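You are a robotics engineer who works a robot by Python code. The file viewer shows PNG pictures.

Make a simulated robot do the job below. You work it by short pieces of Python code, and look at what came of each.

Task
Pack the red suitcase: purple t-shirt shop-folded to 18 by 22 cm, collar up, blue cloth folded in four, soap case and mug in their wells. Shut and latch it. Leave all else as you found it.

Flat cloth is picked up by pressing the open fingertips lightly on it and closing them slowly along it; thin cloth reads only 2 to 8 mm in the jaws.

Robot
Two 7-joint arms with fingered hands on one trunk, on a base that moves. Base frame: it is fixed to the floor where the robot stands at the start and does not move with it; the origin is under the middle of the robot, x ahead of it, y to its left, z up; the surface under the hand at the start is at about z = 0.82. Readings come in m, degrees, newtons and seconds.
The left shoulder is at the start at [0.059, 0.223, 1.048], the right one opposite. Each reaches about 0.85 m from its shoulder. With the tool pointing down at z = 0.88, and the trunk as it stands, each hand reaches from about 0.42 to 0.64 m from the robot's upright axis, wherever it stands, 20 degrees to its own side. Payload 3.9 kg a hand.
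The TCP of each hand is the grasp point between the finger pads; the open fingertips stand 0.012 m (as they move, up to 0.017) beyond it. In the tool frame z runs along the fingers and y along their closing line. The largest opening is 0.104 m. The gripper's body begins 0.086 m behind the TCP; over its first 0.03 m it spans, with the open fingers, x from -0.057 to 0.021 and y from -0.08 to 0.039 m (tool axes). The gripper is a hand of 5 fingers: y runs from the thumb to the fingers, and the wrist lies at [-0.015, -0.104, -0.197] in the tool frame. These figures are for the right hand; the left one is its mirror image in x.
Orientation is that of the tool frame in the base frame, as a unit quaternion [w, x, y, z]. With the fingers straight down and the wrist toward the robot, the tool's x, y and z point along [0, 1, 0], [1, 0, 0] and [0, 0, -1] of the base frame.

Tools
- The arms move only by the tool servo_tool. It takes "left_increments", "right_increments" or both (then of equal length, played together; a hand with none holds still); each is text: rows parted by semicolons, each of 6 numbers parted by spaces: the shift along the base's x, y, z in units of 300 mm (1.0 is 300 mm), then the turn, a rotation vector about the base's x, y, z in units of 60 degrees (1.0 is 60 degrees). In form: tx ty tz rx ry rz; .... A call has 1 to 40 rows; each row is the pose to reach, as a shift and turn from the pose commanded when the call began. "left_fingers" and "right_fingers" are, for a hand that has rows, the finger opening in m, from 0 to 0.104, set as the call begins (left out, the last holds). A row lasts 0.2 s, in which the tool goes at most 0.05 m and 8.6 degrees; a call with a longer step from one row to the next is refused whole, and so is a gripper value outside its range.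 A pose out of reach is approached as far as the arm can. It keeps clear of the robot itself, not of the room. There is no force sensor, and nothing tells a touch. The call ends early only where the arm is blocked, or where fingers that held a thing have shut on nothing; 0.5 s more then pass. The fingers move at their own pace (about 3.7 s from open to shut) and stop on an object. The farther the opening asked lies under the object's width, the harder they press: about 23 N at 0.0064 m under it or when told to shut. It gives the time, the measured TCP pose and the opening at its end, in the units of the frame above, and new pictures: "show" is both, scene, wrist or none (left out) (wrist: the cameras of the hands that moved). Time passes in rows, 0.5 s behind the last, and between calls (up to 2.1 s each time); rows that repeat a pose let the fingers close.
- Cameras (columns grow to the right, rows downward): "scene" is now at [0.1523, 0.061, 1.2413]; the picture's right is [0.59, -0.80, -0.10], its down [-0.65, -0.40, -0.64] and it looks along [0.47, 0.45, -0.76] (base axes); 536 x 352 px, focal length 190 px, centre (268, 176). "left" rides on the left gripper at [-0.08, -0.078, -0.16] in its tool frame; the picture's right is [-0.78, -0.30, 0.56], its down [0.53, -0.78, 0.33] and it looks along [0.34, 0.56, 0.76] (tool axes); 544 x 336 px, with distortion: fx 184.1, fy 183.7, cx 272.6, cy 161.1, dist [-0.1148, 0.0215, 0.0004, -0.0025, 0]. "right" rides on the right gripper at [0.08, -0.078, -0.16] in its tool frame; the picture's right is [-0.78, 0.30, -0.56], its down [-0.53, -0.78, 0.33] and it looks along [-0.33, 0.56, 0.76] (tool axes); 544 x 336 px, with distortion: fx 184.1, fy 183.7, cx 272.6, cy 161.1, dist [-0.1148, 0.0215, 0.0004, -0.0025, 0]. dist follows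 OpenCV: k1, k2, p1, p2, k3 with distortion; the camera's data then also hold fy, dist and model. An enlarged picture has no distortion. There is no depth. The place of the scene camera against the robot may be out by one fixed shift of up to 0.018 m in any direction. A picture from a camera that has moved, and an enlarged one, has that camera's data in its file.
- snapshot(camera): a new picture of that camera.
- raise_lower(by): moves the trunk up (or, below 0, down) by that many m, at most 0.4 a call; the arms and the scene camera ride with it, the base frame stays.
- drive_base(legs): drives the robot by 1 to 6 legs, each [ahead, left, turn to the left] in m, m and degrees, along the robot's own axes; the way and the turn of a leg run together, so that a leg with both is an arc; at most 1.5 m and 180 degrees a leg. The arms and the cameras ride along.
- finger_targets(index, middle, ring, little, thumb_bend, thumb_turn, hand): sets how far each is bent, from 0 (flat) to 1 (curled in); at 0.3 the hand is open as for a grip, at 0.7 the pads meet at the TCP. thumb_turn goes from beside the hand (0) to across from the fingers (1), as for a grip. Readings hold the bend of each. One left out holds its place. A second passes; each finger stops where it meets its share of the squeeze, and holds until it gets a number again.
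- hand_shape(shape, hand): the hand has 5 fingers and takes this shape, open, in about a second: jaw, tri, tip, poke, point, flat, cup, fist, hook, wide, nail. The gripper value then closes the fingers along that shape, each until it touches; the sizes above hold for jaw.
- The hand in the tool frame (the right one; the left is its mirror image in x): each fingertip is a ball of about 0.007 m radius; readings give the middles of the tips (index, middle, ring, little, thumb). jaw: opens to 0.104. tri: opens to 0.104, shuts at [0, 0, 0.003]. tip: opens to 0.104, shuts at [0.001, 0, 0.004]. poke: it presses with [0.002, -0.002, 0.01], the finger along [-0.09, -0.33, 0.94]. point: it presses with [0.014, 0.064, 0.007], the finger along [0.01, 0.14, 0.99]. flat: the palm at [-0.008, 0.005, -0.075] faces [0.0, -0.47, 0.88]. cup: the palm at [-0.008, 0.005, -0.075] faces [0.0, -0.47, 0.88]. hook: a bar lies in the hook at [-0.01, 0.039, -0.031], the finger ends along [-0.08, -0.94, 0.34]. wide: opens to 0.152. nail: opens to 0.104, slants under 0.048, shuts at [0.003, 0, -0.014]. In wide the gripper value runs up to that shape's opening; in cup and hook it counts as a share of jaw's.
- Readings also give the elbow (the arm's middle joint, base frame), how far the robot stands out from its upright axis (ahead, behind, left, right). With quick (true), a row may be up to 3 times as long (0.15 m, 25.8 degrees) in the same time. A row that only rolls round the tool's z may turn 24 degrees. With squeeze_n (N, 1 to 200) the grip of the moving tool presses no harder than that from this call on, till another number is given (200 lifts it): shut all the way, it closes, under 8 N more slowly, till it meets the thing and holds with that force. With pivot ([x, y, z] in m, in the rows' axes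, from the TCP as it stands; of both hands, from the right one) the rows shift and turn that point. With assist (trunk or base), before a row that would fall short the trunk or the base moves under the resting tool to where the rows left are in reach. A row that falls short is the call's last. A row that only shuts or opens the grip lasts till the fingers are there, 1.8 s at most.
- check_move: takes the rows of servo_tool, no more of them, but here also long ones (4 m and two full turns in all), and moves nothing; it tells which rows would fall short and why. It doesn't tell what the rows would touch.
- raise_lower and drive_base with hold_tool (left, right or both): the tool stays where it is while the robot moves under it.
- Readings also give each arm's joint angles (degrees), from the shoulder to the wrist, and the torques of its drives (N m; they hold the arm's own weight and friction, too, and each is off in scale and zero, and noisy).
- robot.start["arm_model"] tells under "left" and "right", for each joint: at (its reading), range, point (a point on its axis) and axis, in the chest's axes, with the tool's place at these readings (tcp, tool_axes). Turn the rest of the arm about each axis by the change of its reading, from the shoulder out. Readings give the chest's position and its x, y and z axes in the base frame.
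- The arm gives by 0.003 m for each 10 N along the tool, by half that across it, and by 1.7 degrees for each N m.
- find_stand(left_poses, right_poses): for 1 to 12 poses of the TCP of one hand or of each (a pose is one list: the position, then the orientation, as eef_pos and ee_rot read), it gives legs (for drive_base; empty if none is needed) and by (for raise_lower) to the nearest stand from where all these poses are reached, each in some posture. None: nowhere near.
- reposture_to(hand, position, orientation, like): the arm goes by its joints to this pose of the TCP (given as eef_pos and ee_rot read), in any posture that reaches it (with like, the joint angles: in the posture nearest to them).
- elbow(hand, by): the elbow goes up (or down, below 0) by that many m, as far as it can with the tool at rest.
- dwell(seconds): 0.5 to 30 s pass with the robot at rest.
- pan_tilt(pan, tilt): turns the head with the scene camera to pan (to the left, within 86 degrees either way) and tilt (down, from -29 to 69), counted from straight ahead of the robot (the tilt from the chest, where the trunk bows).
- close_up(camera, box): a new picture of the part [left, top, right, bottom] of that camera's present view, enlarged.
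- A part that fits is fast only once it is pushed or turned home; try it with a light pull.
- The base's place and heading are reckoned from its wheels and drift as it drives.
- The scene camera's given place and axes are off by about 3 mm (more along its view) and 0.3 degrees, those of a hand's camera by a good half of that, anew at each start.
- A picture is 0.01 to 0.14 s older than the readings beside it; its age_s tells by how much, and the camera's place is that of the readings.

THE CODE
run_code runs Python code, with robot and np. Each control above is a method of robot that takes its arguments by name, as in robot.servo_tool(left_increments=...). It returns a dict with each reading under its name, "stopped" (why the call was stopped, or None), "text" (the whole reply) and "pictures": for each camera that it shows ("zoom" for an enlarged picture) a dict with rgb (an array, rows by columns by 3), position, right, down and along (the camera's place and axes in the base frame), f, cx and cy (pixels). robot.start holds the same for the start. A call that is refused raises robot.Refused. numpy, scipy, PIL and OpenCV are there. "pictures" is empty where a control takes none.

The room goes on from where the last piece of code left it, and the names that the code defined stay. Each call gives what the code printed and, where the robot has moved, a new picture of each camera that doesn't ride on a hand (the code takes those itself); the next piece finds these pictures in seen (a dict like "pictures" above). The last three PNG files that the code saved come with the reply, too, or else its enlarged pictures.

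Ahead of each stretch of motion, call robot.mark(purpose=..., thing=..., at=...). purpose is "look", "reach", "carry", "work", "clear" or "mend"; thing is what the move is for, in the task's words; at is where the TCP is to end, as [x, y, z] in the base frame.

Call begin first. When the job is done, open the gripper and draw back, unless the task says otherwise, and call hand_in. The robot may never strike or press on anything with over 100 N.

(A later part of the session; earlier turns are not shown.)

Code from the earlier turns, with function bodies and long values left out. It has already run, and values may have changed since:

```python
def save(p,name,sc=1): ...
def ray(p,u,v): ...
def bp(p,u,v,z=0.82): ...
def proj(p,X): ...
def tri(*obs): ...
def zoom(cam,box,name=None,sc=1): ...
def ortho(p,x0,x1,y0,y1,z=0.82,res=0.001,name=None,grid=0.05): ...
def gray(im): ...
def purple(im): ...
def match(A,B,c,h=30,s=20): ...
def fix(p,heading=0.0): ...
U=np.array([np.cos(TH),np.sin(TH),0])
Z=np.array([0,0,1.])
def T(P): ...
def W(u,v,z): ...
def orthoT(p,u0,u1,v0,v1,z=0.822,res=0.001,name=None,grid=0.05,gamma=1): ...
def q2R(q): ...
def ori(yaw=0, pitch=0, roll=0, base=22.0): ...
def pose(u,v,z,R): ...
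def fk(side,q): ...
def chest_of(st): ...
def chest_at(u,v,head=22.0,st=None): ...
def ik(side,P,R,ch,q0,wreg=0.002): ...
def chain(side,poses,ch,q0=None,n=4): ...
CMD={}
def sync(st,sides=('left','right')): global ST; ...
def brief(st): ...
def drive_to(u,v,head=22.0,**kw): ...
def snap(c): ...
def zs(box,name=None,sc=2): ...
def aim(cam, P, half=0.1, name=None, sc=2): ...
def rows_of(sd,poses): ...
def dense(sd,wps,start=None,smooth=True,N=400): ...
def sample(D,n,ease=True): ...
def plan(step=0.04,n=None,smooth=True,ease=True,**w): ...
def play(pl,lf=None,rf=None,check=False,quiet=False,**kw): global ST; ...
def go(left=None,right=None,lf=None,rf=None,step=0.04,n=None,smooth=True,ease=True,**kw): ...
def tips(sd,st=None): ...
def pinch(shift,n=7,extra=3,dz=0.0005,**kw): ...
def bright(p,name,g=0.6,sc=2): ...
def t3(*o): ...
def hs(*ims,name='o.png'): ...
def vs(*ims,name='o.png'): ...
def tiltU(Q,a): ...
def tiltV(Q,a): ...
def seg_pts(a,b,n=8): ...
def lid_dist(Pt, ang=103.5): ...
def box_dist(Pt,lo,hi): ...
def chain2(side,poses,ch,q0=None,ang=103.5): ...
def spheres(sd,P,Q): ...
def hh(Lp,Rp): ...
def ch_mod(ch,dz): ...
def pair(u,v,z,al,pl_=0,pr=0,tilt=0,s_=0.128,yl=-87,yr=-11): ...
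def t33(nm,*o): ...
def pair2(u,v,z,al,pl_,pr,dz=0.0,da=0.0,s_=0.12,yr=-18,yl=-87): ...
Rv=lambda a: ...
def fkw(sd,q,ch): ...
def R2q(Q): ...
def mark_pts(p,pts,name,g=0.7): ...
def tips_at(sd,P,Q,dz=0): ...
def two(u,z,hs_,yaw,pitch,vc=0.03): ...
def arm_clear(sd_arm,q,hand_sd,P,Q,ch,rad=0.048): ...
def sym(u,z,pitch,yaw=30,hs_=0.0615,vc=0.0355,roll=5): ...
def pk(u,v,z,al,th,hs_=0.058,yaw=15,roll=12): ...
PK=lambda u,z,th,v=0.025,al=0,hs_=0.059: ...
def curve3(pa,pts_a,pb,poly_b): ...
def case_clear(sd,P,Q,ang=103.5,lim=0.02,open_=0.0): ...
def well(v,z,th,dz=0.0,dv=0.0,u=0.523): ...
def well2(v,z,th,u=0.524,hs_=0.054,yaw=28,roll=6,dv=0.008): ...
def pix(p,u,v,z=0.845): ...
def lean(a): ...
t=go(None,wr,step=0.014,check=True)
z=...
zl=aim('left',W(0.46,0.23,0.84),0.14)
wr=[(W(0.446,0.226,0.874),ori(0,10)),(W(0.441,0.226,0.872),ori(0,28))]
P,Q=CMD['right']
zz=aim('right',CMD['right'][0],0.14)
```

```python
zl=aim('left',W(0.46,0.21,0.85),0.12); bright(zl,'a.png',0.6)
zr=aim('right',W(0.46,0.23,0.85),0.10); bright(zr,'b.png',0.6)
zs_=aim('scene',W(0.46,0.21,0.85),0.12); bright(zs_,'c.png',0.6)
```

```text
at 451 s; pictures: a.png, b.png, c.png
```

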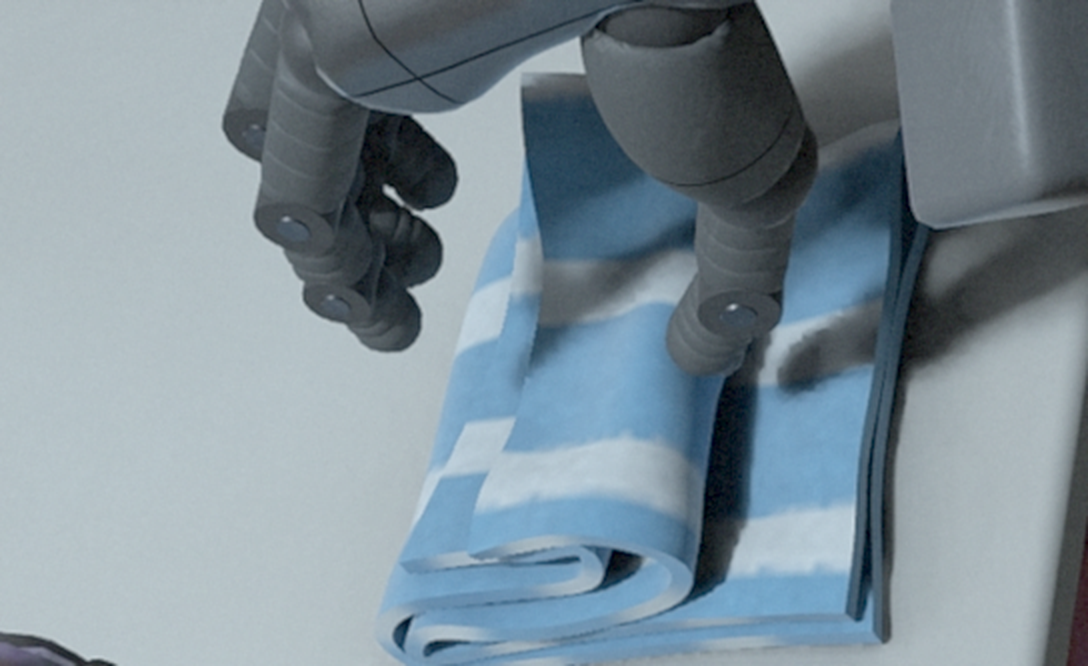

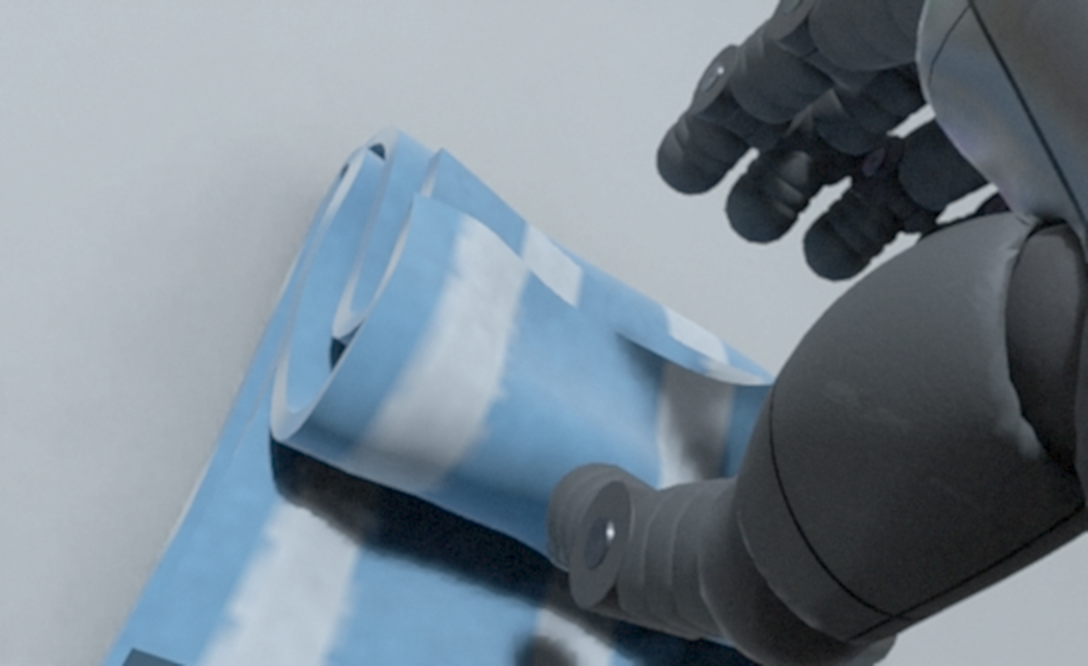

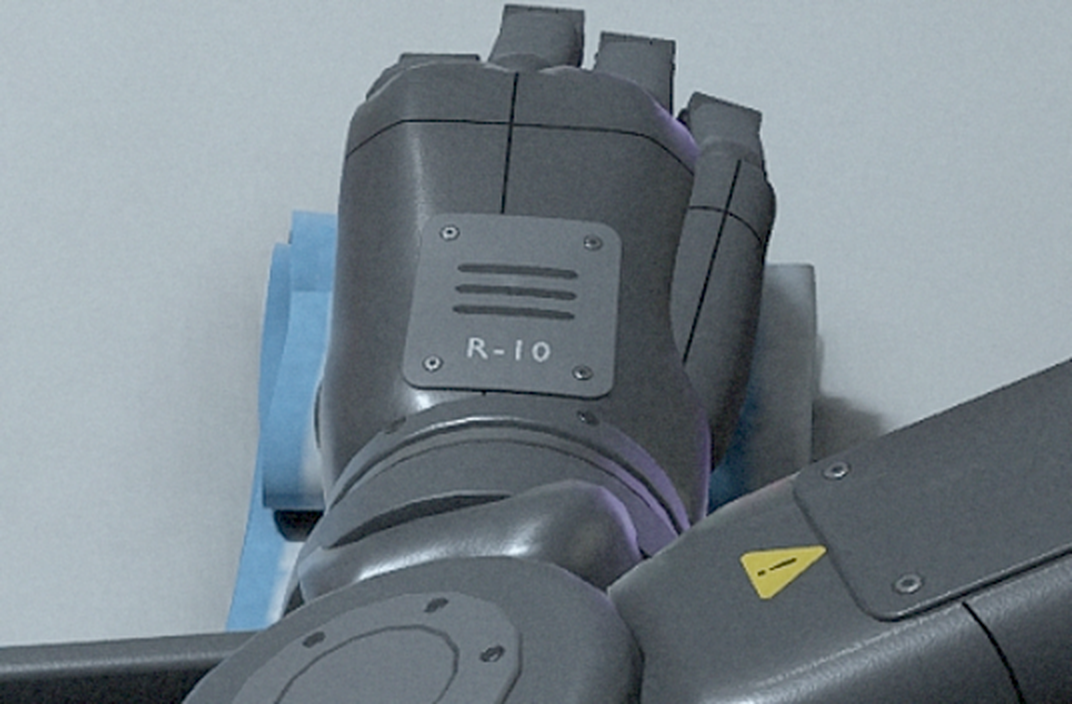

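```python
t3((zl,470,553),(zr,415,196));t3((zl,401,562),(zr,441,150))
t3((zl,500,452),(zr,530,272));t3((zl,540,325),(zr,665,362));t3((zl,543,260),(zr,732,385))
print('lower');t3((zl,466,422),(zr,556,245));t3((zl,511,293),(zr,668,308));t3((zl,517,240),(zr,716,335))
print('right corner');t3((zl,521,74),(zs_,814,265))
print('crest');t3((zl,694,575),(zr,274,432))
print('apex');t3((zl,385,612),(zr,392,128))
```

```text
[0.4606 0.2672 0.8573] [0.0011 0.0011]
[0.4835 0.264  0.8528] [0.0012 0.0012]
[0.4609 0.2411 0.8556] [0.0011 0.0011]
[0.4592 0.2082 0.8548] [0.0011 0.0011]
[0.4601 0.1934 0.8579] [0.0009 0.0009]
lower
[0.4649 0.2389 0.8624] [0.0003 0.0003]
[0.448  0.2212 0.8765] [0.0016 0.0016]
[0.4489 0.2093 0.8769] [0.0025 0.0025]
right corner
[0.4716 0.1497 0.8691] [0.0013 0.0013]
crest
[0.4108 0.2718 0.846 ] [0.0007 0.0007]
apex
[0.489  0.2732 0.8476] [0.001 0.001]
at 451 s; pictures: none, as the robot has not moved
```

```python
def fpose(u,v,z,pitch,w=0.09,yaw=0):
    # pose that puts the middle of the index/middle tips at (u,v,z)
    Q=ori(yaw,pitch);return (W(u,v,z)-Q.apply([-0.0025,w/2+0.007,0.004]),Q)
wr=[(W(0.452,0.205,0.890),ori(0,5)),fpose(0.503,0.174,0.860,-20)]
t=go(None,wr,step=0.02,check=True)
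if 'every row' in t:
    robot.mark(purpose='mend',thing='blue cloth',at=list(map(float,wr[-1][0])))
    st=go(None,wr,rf=0.09,step=0.02)
    print(tips('right'))
    zl=aim('left',W(0.46,0.21,0.85),0.12); bright(zl,'a.png',0.6)
    zr=aim('right',W(0.47,0.2,0.85),0.10); bright(zr,'b.png',0.6)
    zs_=aim('scene',W(0.46,0.21,0.85),0.12); bright(zs_,'c.png',0.6)
```

```text
every row is in reach
t 453.8 stopped None base [-0.0656, 0.1768, 21.5] T [0.0054 0.1885] chest [-0.0081  0.1905  1.148 ]
  left [0.3084 0.4492 0.9803] err [-1.5798 -0.8294  0.3   ] ang 0.2 w 0.0362 elbow [0.04 0.74 1.15] q [81.1, 92.6, -70.1, 135.9, 105.9, -59.8, -12.6]
  right [0.4556 0.1754 0.8813] err [ 0.0788 -1.0918 -0.2438] ang 0.4 w 0.0909 elbow [ 0.34 -0.13  1.1 ] q [85.5, 20.5, -87.8, 98.5, 66.1, -86.9, 77.8]
[[0.5026 0.1816 0.8593]
 [0.5032 0.1654 0.8596]
 [0.5051 0.148  0.8632]
 [0.508  0.1333 0.8781]
 [0.4043 0.1755 0.8968]]
at 454 s; pictures: scene, a.png, b.png, c.png
```

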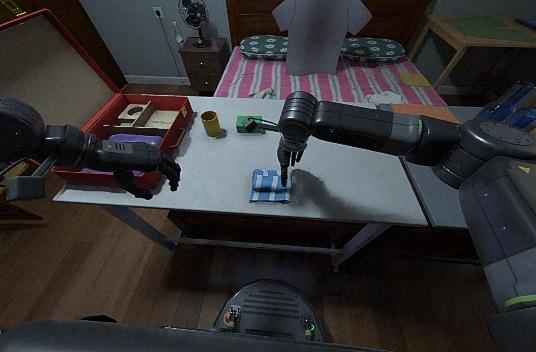

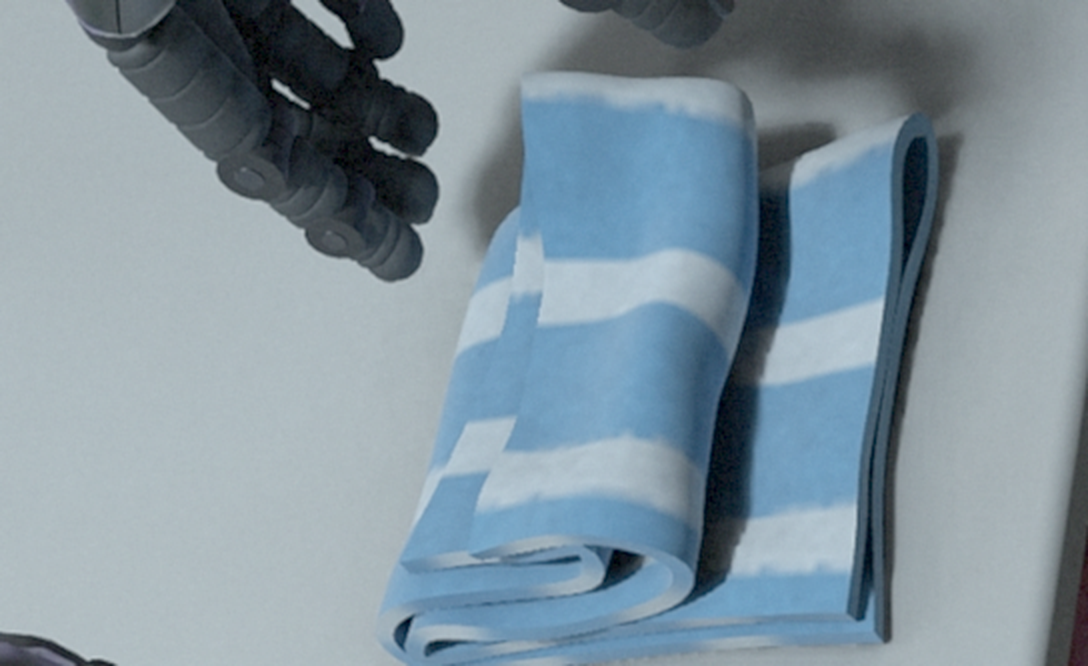

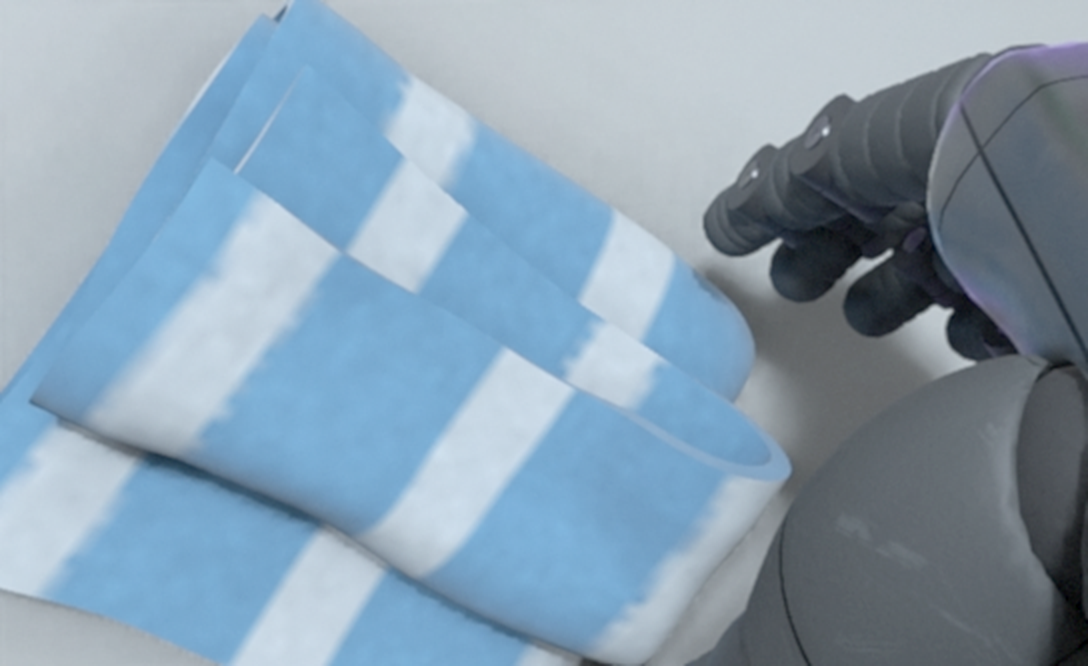

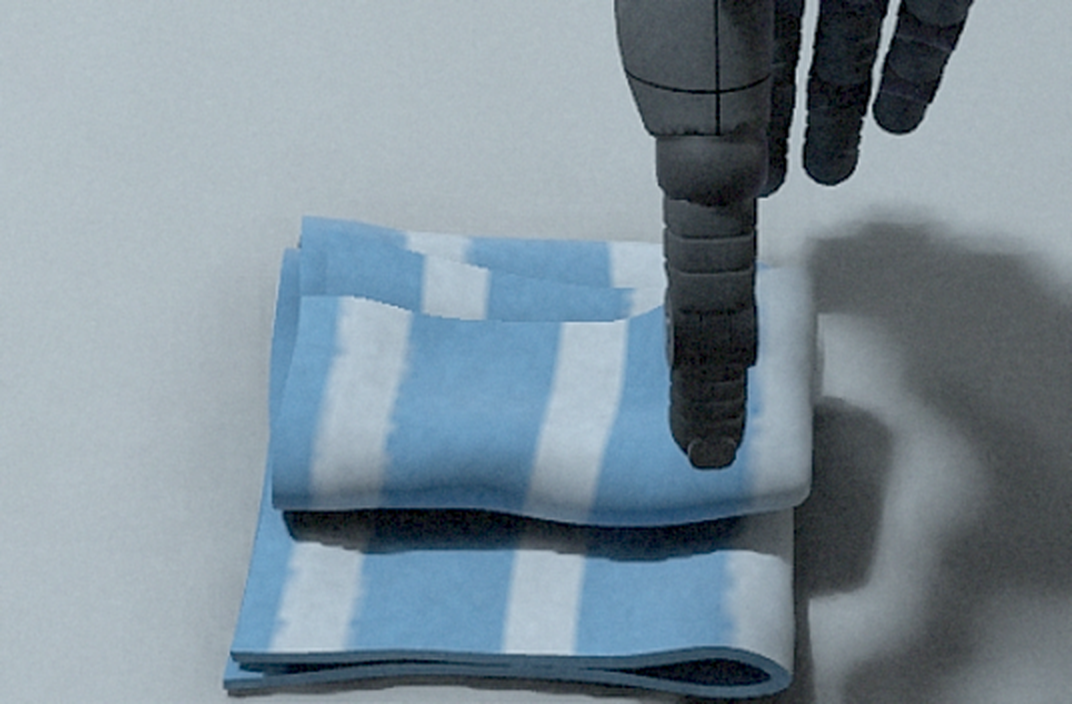

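```python
print('lower tail');t3((zl,511,293),(zr,597,318));t3((zl,517,235),(zr,662,360))
print('top tail');t3((zl,540,325),(zr,506,348));t3((zl,543,260),(zr,574,390))
print('corner');t3((zl,522,80),(zr,788,470))
print('fold top');t3((zl,455,355),(zr,612,214));t3((zl,472,290),(zr,675,258))
curve3(zl,[(519,200),(521,160),(522,120)],zr,[(662,360),(720,393),(760,425),(785,455)])
print('tips');t3((zl,398,255),(zr,728,230))
```

```text
lower tail
[0.4765 0.1923 0.847 ] [0.0006 0.0006]
[0.4765 0.1775 0.8495] [0.0002 0.0002]
top tail
[0.4619 0.2064 0.8509] [0.0002 0.0002]
[0.4615 0.1923 0.8556] [0.0002 0.0002]
corner
[0.4685 0.1522 0.8696] [0.0008 0.0008]
fold top
[0.4987 0.1977 0.8364] [0.0008 0.0008]
[0.498  0.1806 0.8375] [0.0013 0.0013]
(519, 200) [0.476 0.17  0.852] 0.0
(521, 160) [0.476 0.162 0.856] 0.0
(522, 120) [0.474 0.156 0.861] 0.0
tips
[0.5052 0.1815 0.8562] [0.0005 0.0005]
at 454 s; pictures: none, as the robot has not moved
```

```python
wr=[fpose(0.493,0.163,0.847,-20),fpose(0.478,0.163,0.8455,-20),fpose(0.462,0.166,0.848,-20),fpose(0.446,0.178,0.859,-20),fpose(0.428,0.196,0.870,-20)]
t=go(None,wr,step=0.008,check=True)
if 'every row' in t:
    robot.mark(purpose='mend',thing='blue cloth',at=list(map(float,fpose(0.375,0.22,0.868,-20)[0])))
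    st=go(None,wr,step=0.008)
    print(tips('right'))
    zl=aim('left',W(0.46,0.21,0.85),0.12); bright(zl,'a.png',0.6)
    zr=aim('right',W(0.44,0.22,0.85),0.10); bright(zr,'b.png',0.6)
```

```text
every row is in reach
t 456.8 stopped None base [-0.0656, 0.1768, 21.5] T [0.0054 0.1885] chest [-0.0089  0.1907  1.1494]
  left [0.3081 0.4492 0.9803] err [-1.8954 -0.8097  0.3   ] ang 0.2 w 0.0362 elbow [0.04 0.74 1.15] q [80.9, 92.6, -70.4, 135.9, 105.7, -59.5, -12.6]
  right [0.3804 0.1967 0.8911] err [-0.1101 -1.7732 -0.4438] ang 0.3 w 0.0909 elbow [ 0.34 -0.12  1.1 ] q [85.3, 18.8, -88.0, 111.7, 65.7, -92.9, 91.5]
[[0.4274 0.2029 0.8693]
 [0.4281 0.1867 0.8695]
 [0.4299 0.1692 0.8732]
 [0.4328 0.1545 0.8881]
 [0.329  0.197  0.9064]]
at 457 s; pictures: scene, a.png, b.png
```

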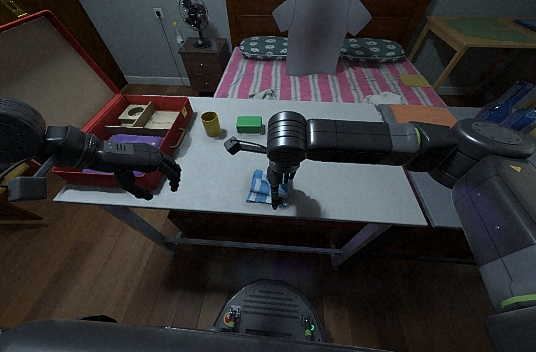

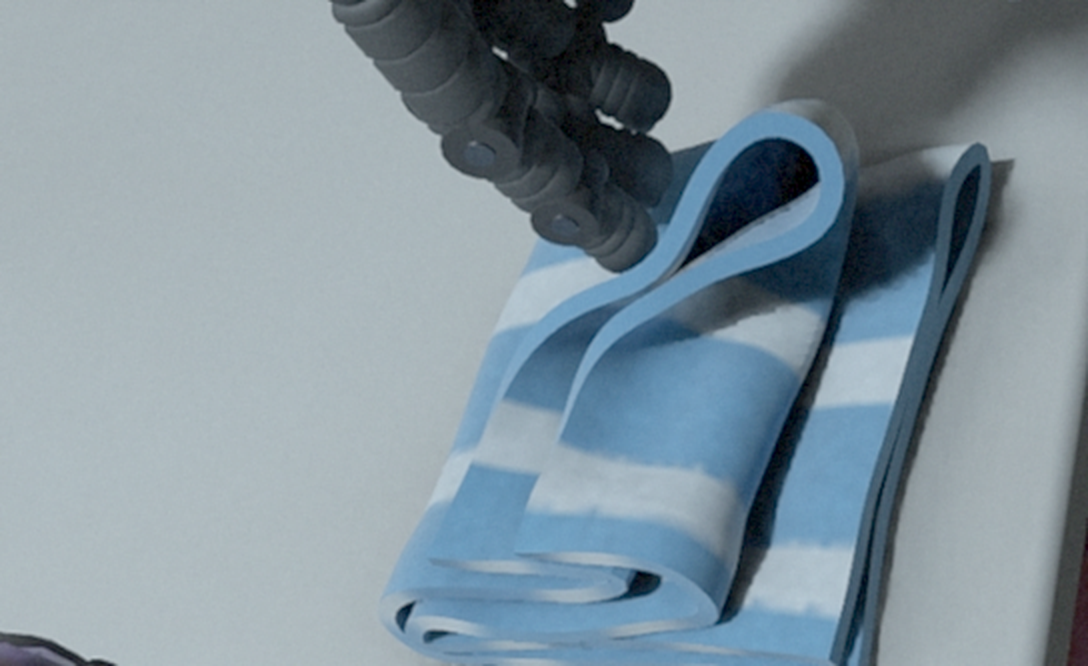

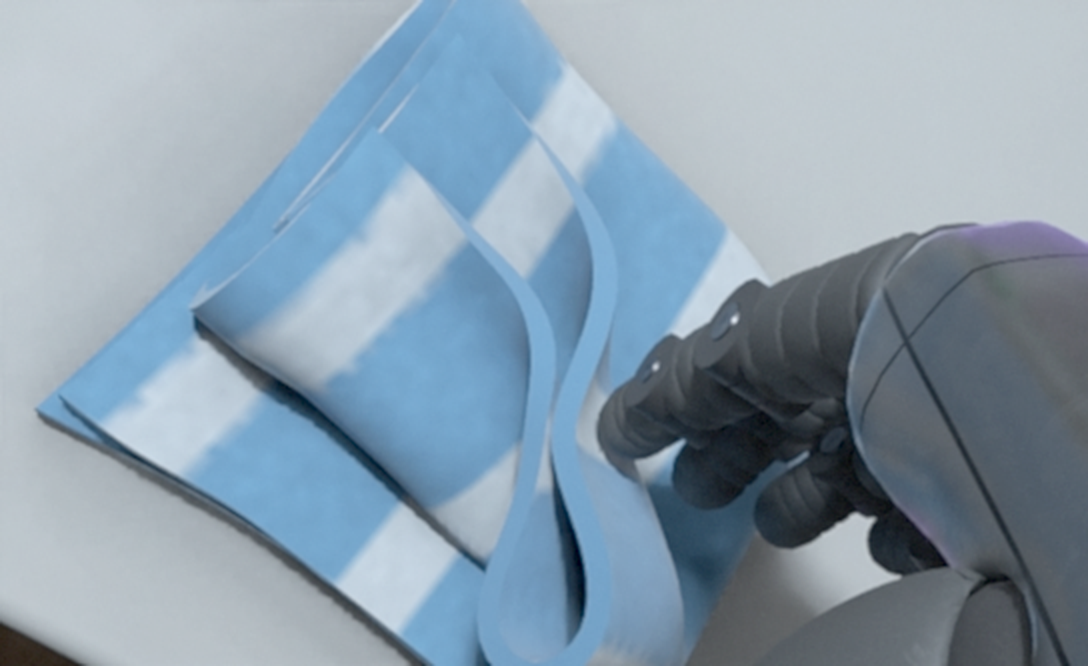

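```python
curve3(zl,[(660,265),(620,292),(575,308),(535,335),(500,402),(472,462),(432,562)],zr,[(590,600),(565,470),(562,410),(590,340),(606,280),(592,220),(560,168),(520,112),(455,35)])
print('crest');t3((zl,722,610),(zr,194,312))
print('near-left',T(bp(zr,19,205,0.822)))
zs_=aim('scene',W(0.44,0.21,0.85),0.12); bright(zs_,'c.png',0.6)
orthoT(zs_,0.34,0.56,0.10,0.32,z=0.826,res=0.0004,name='b.png',grid=0.02,gamma=0.7)
```

```text
(660, 265) [0.42  0.212 0.868] 0.0001
(620, 292) [0.429 0.215 0.866] 0.0
(575, 308) [0.44  0.217 0.866] 0.0
(535, 335) [0.452 0.219 0.863] 0.0
(500, 402) [0.465 0.228 0.854] 0.0
(472, 462) [0.472 0.239 0.85 ] 0.0001
(432, 562) [0.48  0.261 0.846] 0.0001
crest
[0.4098 0.2742 0.8345] [0.0007 0.0007]
near-left [0.3821 0.2869 0.822 ]
at 457 s; pictures: c.png, b.png
```

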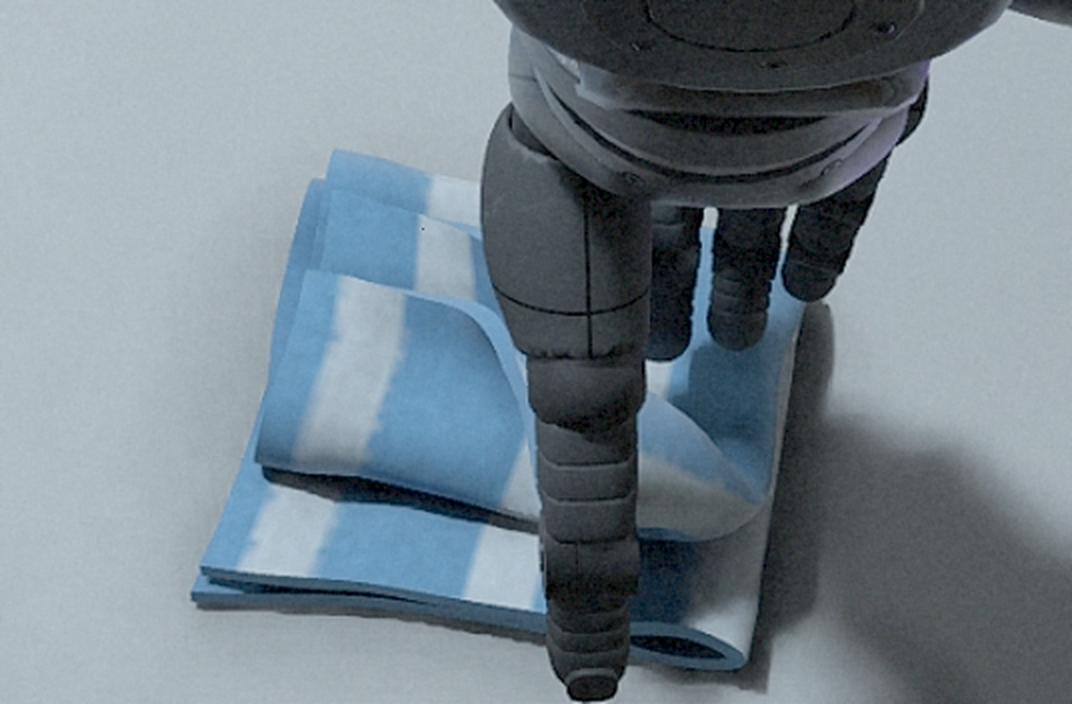

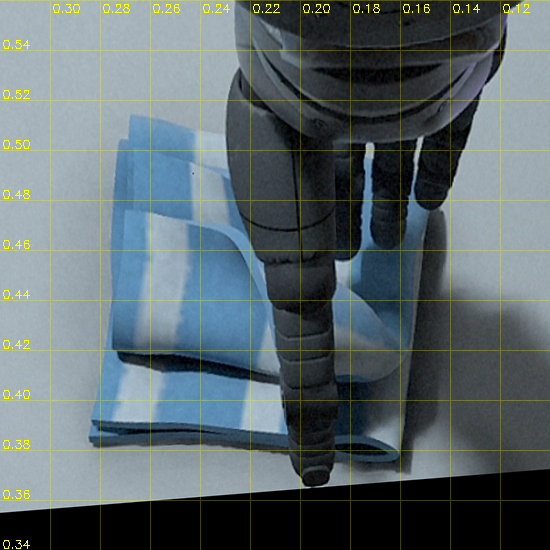

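```python
wr=[fpose(0.444,0.204,0.853,-24),fpose(0.446,0.224,0.851,-26),fpose(0.434,0.238,0.859,-26),fpose(0.414,0.246,0.867,-24),fpose(0.392,0.246,0.867,-22)]
t=go(None,wr,step=0.008,check=True)
if 'every row' in t:
    st=go(None,wr,step=0.008)
    print(tips('right'))
    zl=aim('left',W(0.43,0.21,0.85),0.13); bright(zl,'a.png',0.6)
    zr=aim('right',W(0.42,0.23,0.85),0.12); bright(zr,'b.png',0.6)
```

```text
every row is in reach
t 460.3 stopped None base [-0.0656, 0.1768, 21.5] T [0.0054 0.1885] chest [-0.0087  0.1911  1.1486]
  left [0.3081 0.4492 0.9803] err [-1.8954 -0.8097  0.3   ] ang 0.2 w 0.0362 elbow [0.04 0.74 1.15] q [81.0, 92.5, -70.2, 135.9, 105.8, -59.7, -12.5]
  right [0.3452 0.2473 0.8896] err [-0.1093 -1.1974 -0.5883] ang 0.1 w 0.0909 elbow [ 0.35 -0.07  1.1 ] q [84.9, 9.7, -88.3, 109.8, 67.2, -95.3, 98.4]
[[0.3915 0.2535 0.8662]
 [0.3921 0.2373 0.8664]
 [0.394  0.2198 0.87  ]
 [0.3974 0.2051 0.8847]
 [0.2943 0.2475 0.9066]]
at 460 s; pictures: scene, a.png, b.png
```

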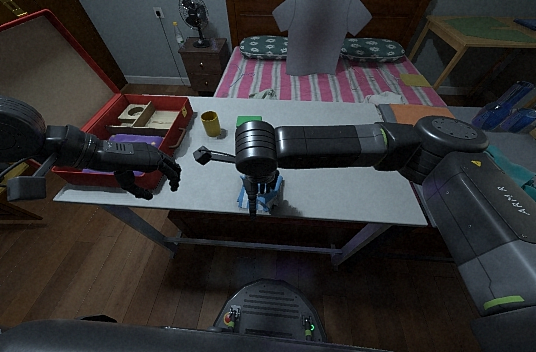

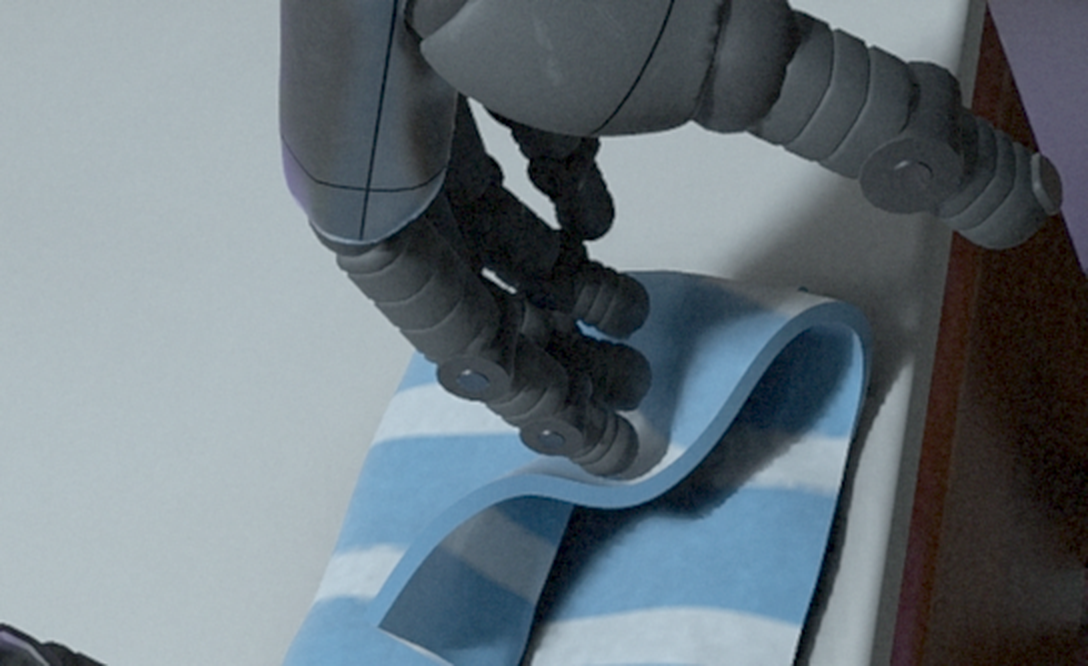

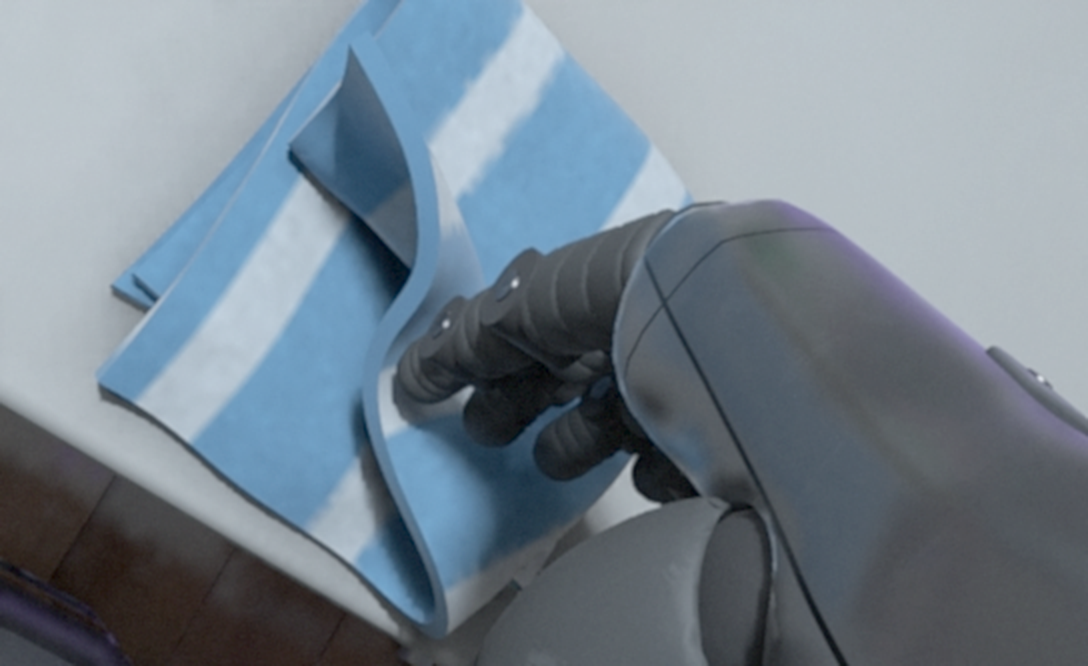

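```python
t3((zl,380,625),(zr,354,42))
curve3(zl,[(620,495),(560,487),(500,487),(450,520),(410,570)],zr,[(380,440),(372,380),(388,325),(422,270),(425,200),(405,125),(365,42)])
print('inner near-left',T(bp(zr,50,191,0.828)),'bottom near-left',T(bp(zr,56,145,0.822)))
zl=aim('left',W(0.42,0.25,0.84),0.15); bright(zl,'a.png',0.6)
zs_=aim('scene',W(0.42,0.23,0.84),0.15); bright(zs_,'c.png',0.6)
pr_=snap('right');orthoT(pr_,0.32,0.54,0.12,0.36,z=0.828,res=0.0004,name='b.png',grid=0.02,gamma=0.7)
```

```text
[0.4335 0.3043 0.8806] [0.0013 0.0013]
(620, 495) [0.393 0.262 0.857] 0.0
(560, 487) [0.4   0.268 0.872] 0.0
(500, 487) [0.409 0.272 0.88 ] 0.0
(450, 520) [0.42  0.279 0.881] 0.0001
(410, 570) [0.43  0.289 0.877] 0.0001
inner near-left [0.3609 0.3047 0.828 ] bottom near-left [0.3805 0.313  0.822 ]
at 460 s; pictures: a.png, c.png, b.png
```

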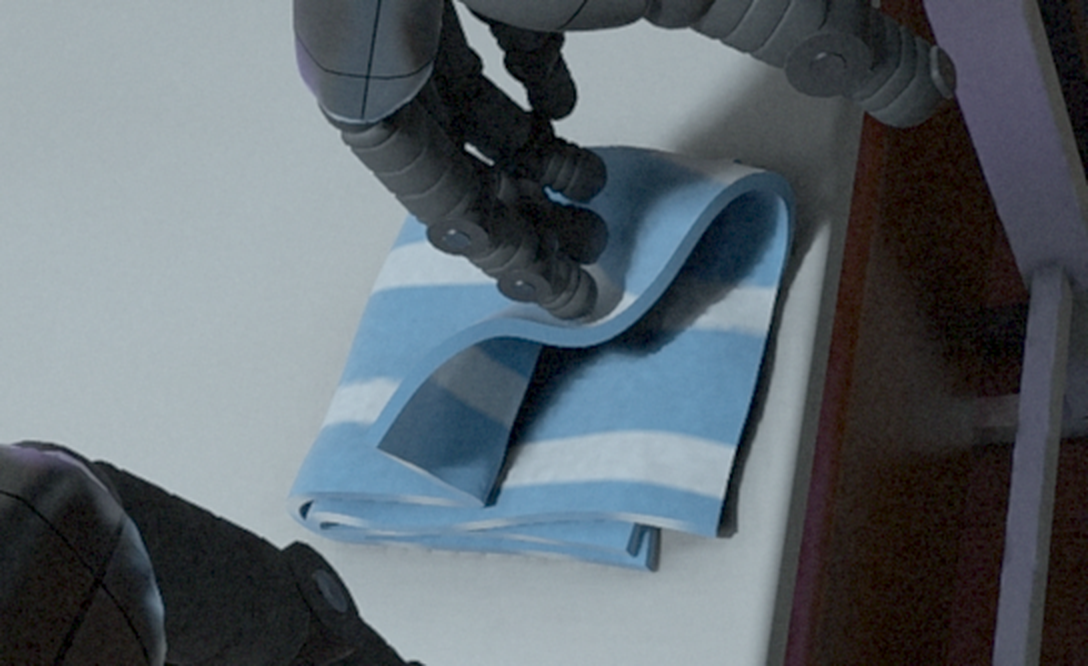

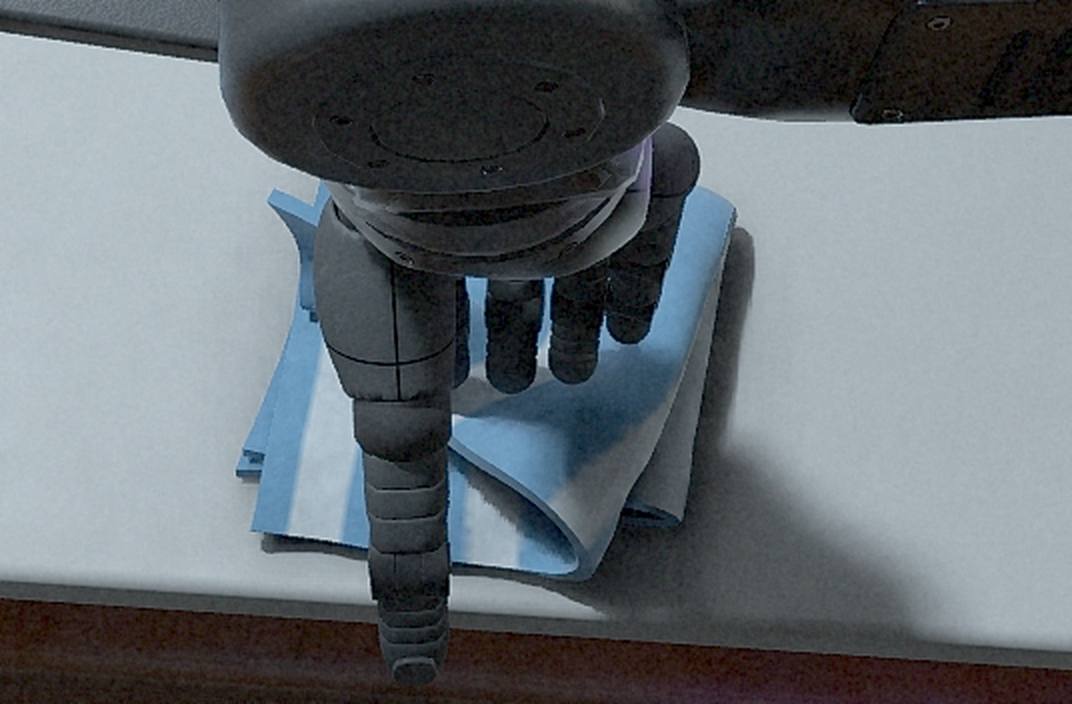

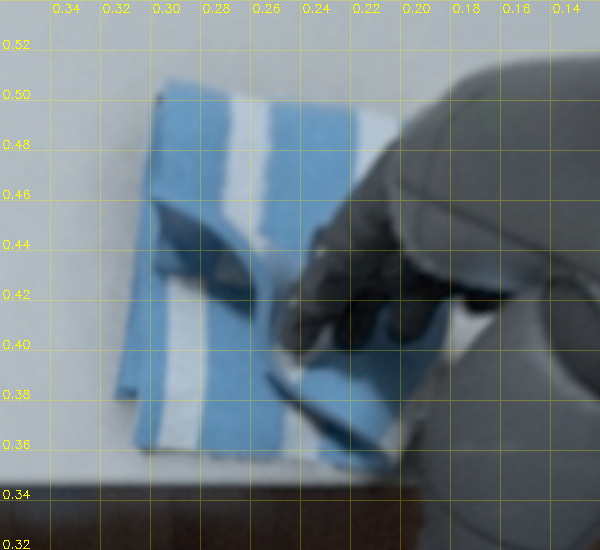

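```python
wr=[fpose(0.420,0.246,0.864,-22),fpose(0.447,0.256,0.860,-22),fpose(0.450,0.277,0.860,-22),fpose(0.425,0.286,0.866,-22),fpose(0.400,0.286,0.864,-22),fpose(0.385,0.284,0.860,-22)]
t=go(None,wr,step=0.012,check=True)
print(hh(CMD['left'],wr[-1]))
```

```text
every row is in reach
(np.float64(0.017), np.int64(4), np.int64(13))
at 460 s; pictures: scene
```

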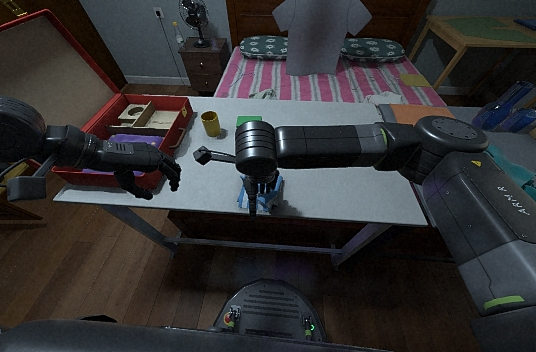

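```python
st=go(None,wr,step=0.012)
print(tips('right'))
zl=aim('left',W(0.42,0.25,0.84),0.15); bright(zl,'a.png',0.6)
zs_=aim('scene',W(0.42,0.23,0.84),0.15); bright(zs_,'c.png',0.6)
pr_=snap('right');orthoT(pr_,0.32,0.54,0.12,0.36,z=0.828,res=0.0004,name='b.png',grid=0.02,gamma=0.7)
```

```text
t 463.5 stopped None base [-0.0656, 0.1768, 21.5] T [0.0054 0.1885] chest [-0.0087  0.1913  1.1487]
  left [0.3081 0.4492 0.9804] err [-1.8954 -0.8097  0.4   ] ang 0.2 w 0.0362 elbow [0.04 0.74 1.15] q [81.0, 92.5, -70.2, 136.0, 105.7, -59.7, -12.4]
  right [0.338  0.2846 0.8827] err [-0.2594 -1.9033 -0.4883] ang 0.1 w 0.0909 elbow [ 0.35 -0.03  1.09] q [84.0, 2.9, -88.9, 104.6, 66.2, -95.7, 99.9]
[[0.3843 0.2907 0.8593]
 [0.385  0.2745 0.8595]
 [0.3868 0.257  0.8631]
 [0.3902 0.2423 0.8779]
 [0.2872 0.2849 0.8997]]
at 464 s; pictures: scene, a.png, c.png, b.png
```

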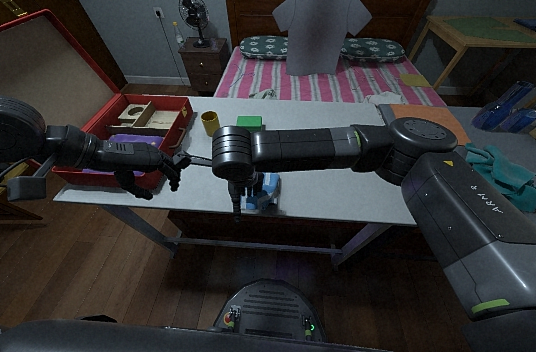

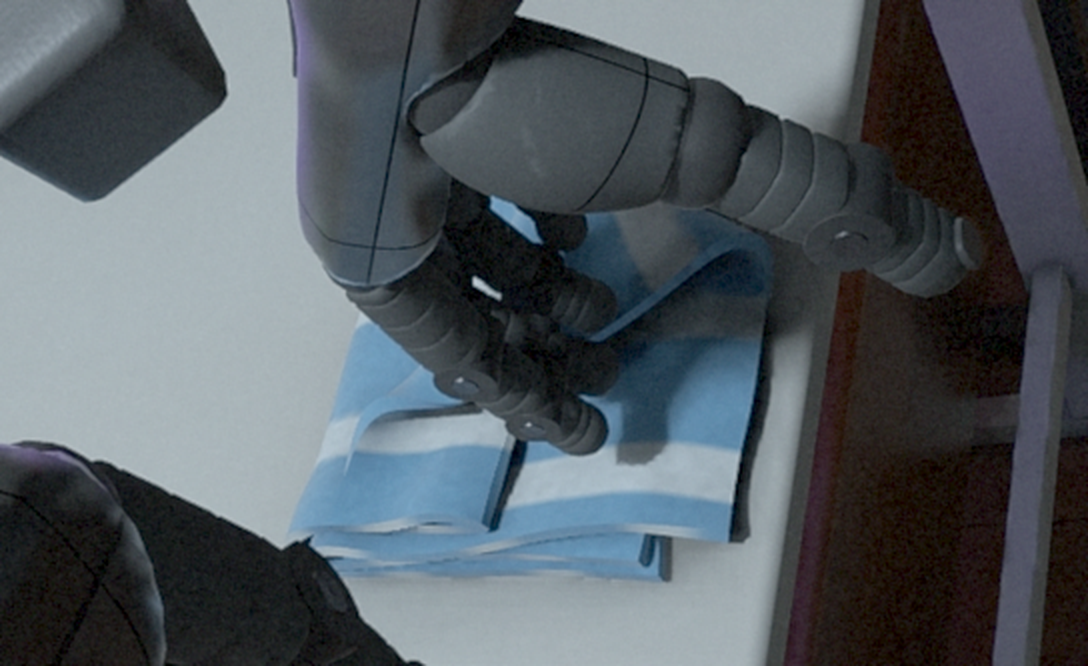

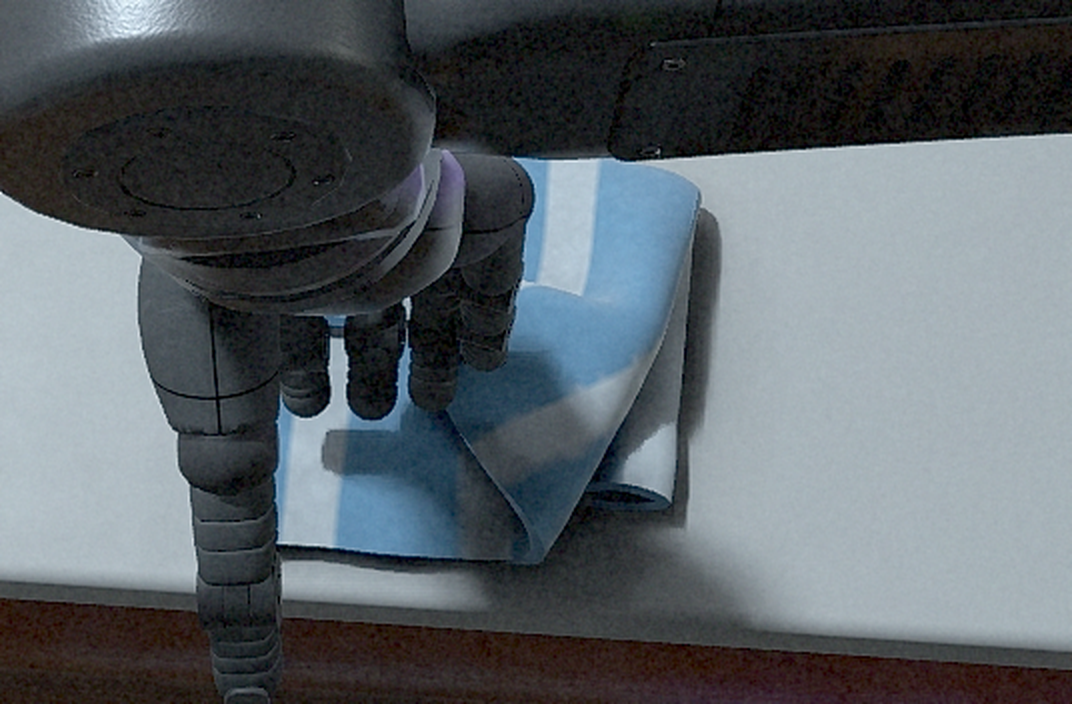

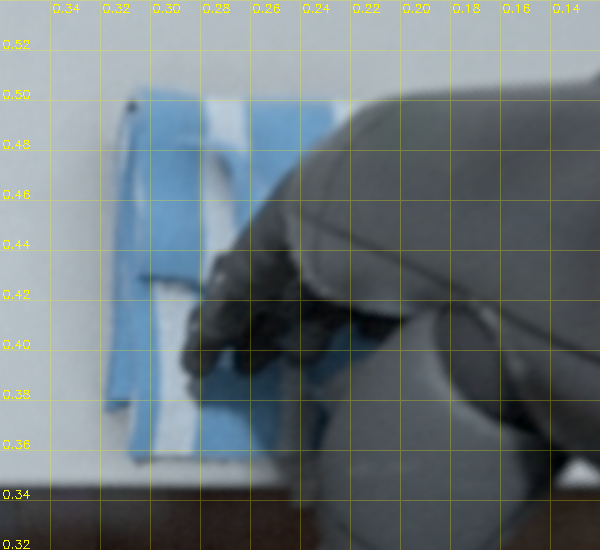

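```python
wr=[fpose(0.385,0.280,0.885,-22),fpose(0.43,0.265,0.905,-22),fpose(0.515,0.25,0.895,-22)]
t=go(None,wr,step=0.025,check=True)
if 'every row' in t:
    robot.mark(purpose='mend',thing='blue cloth',at=list(map(float,wr[-1][0])))
    st=go(None,wr,step=0.025)
    zl=aim('left',W(0.43,0.25,0.84),0.13); bright(zl,'a.png',0.6)
    zr=aim('right',W(0.44,0.26,0.84),0.13); bright(zr,'b.png',0.6)
    zs_=aim('scene',W(0.43,0.25,0.84),0.13); bright(zs_,'c.png',0.6)
```

```text
every row is in reach
t 466.0 stopped None base [-0.0656, 0.1768, 21.5] T [0.0054 0.1885] chest [-0.0082  0.1911  1.1484]
  left [0.3085 0.4493 0.9802] err [-1.5423 -0.7367  0.2   ] ang 0.2 w 0.0362 elbow [0.04 0.74 1.15] q [81.0, 92.5, -70.2, 136.0, 105.8, -59.7, -12.5]
  right [0.4685 0.2513 0.9175] err [ 0.1699 -1.1866 -0.6883] ang 0.1 w 0.0909 elbow [ 0.36 -0.05  1.12] q [89.0, 6.8, -85.2, 84.1, 70.6, -90.2, 76.2]
at 466 s; pictures: scene, a.png, b.png, c.png
```

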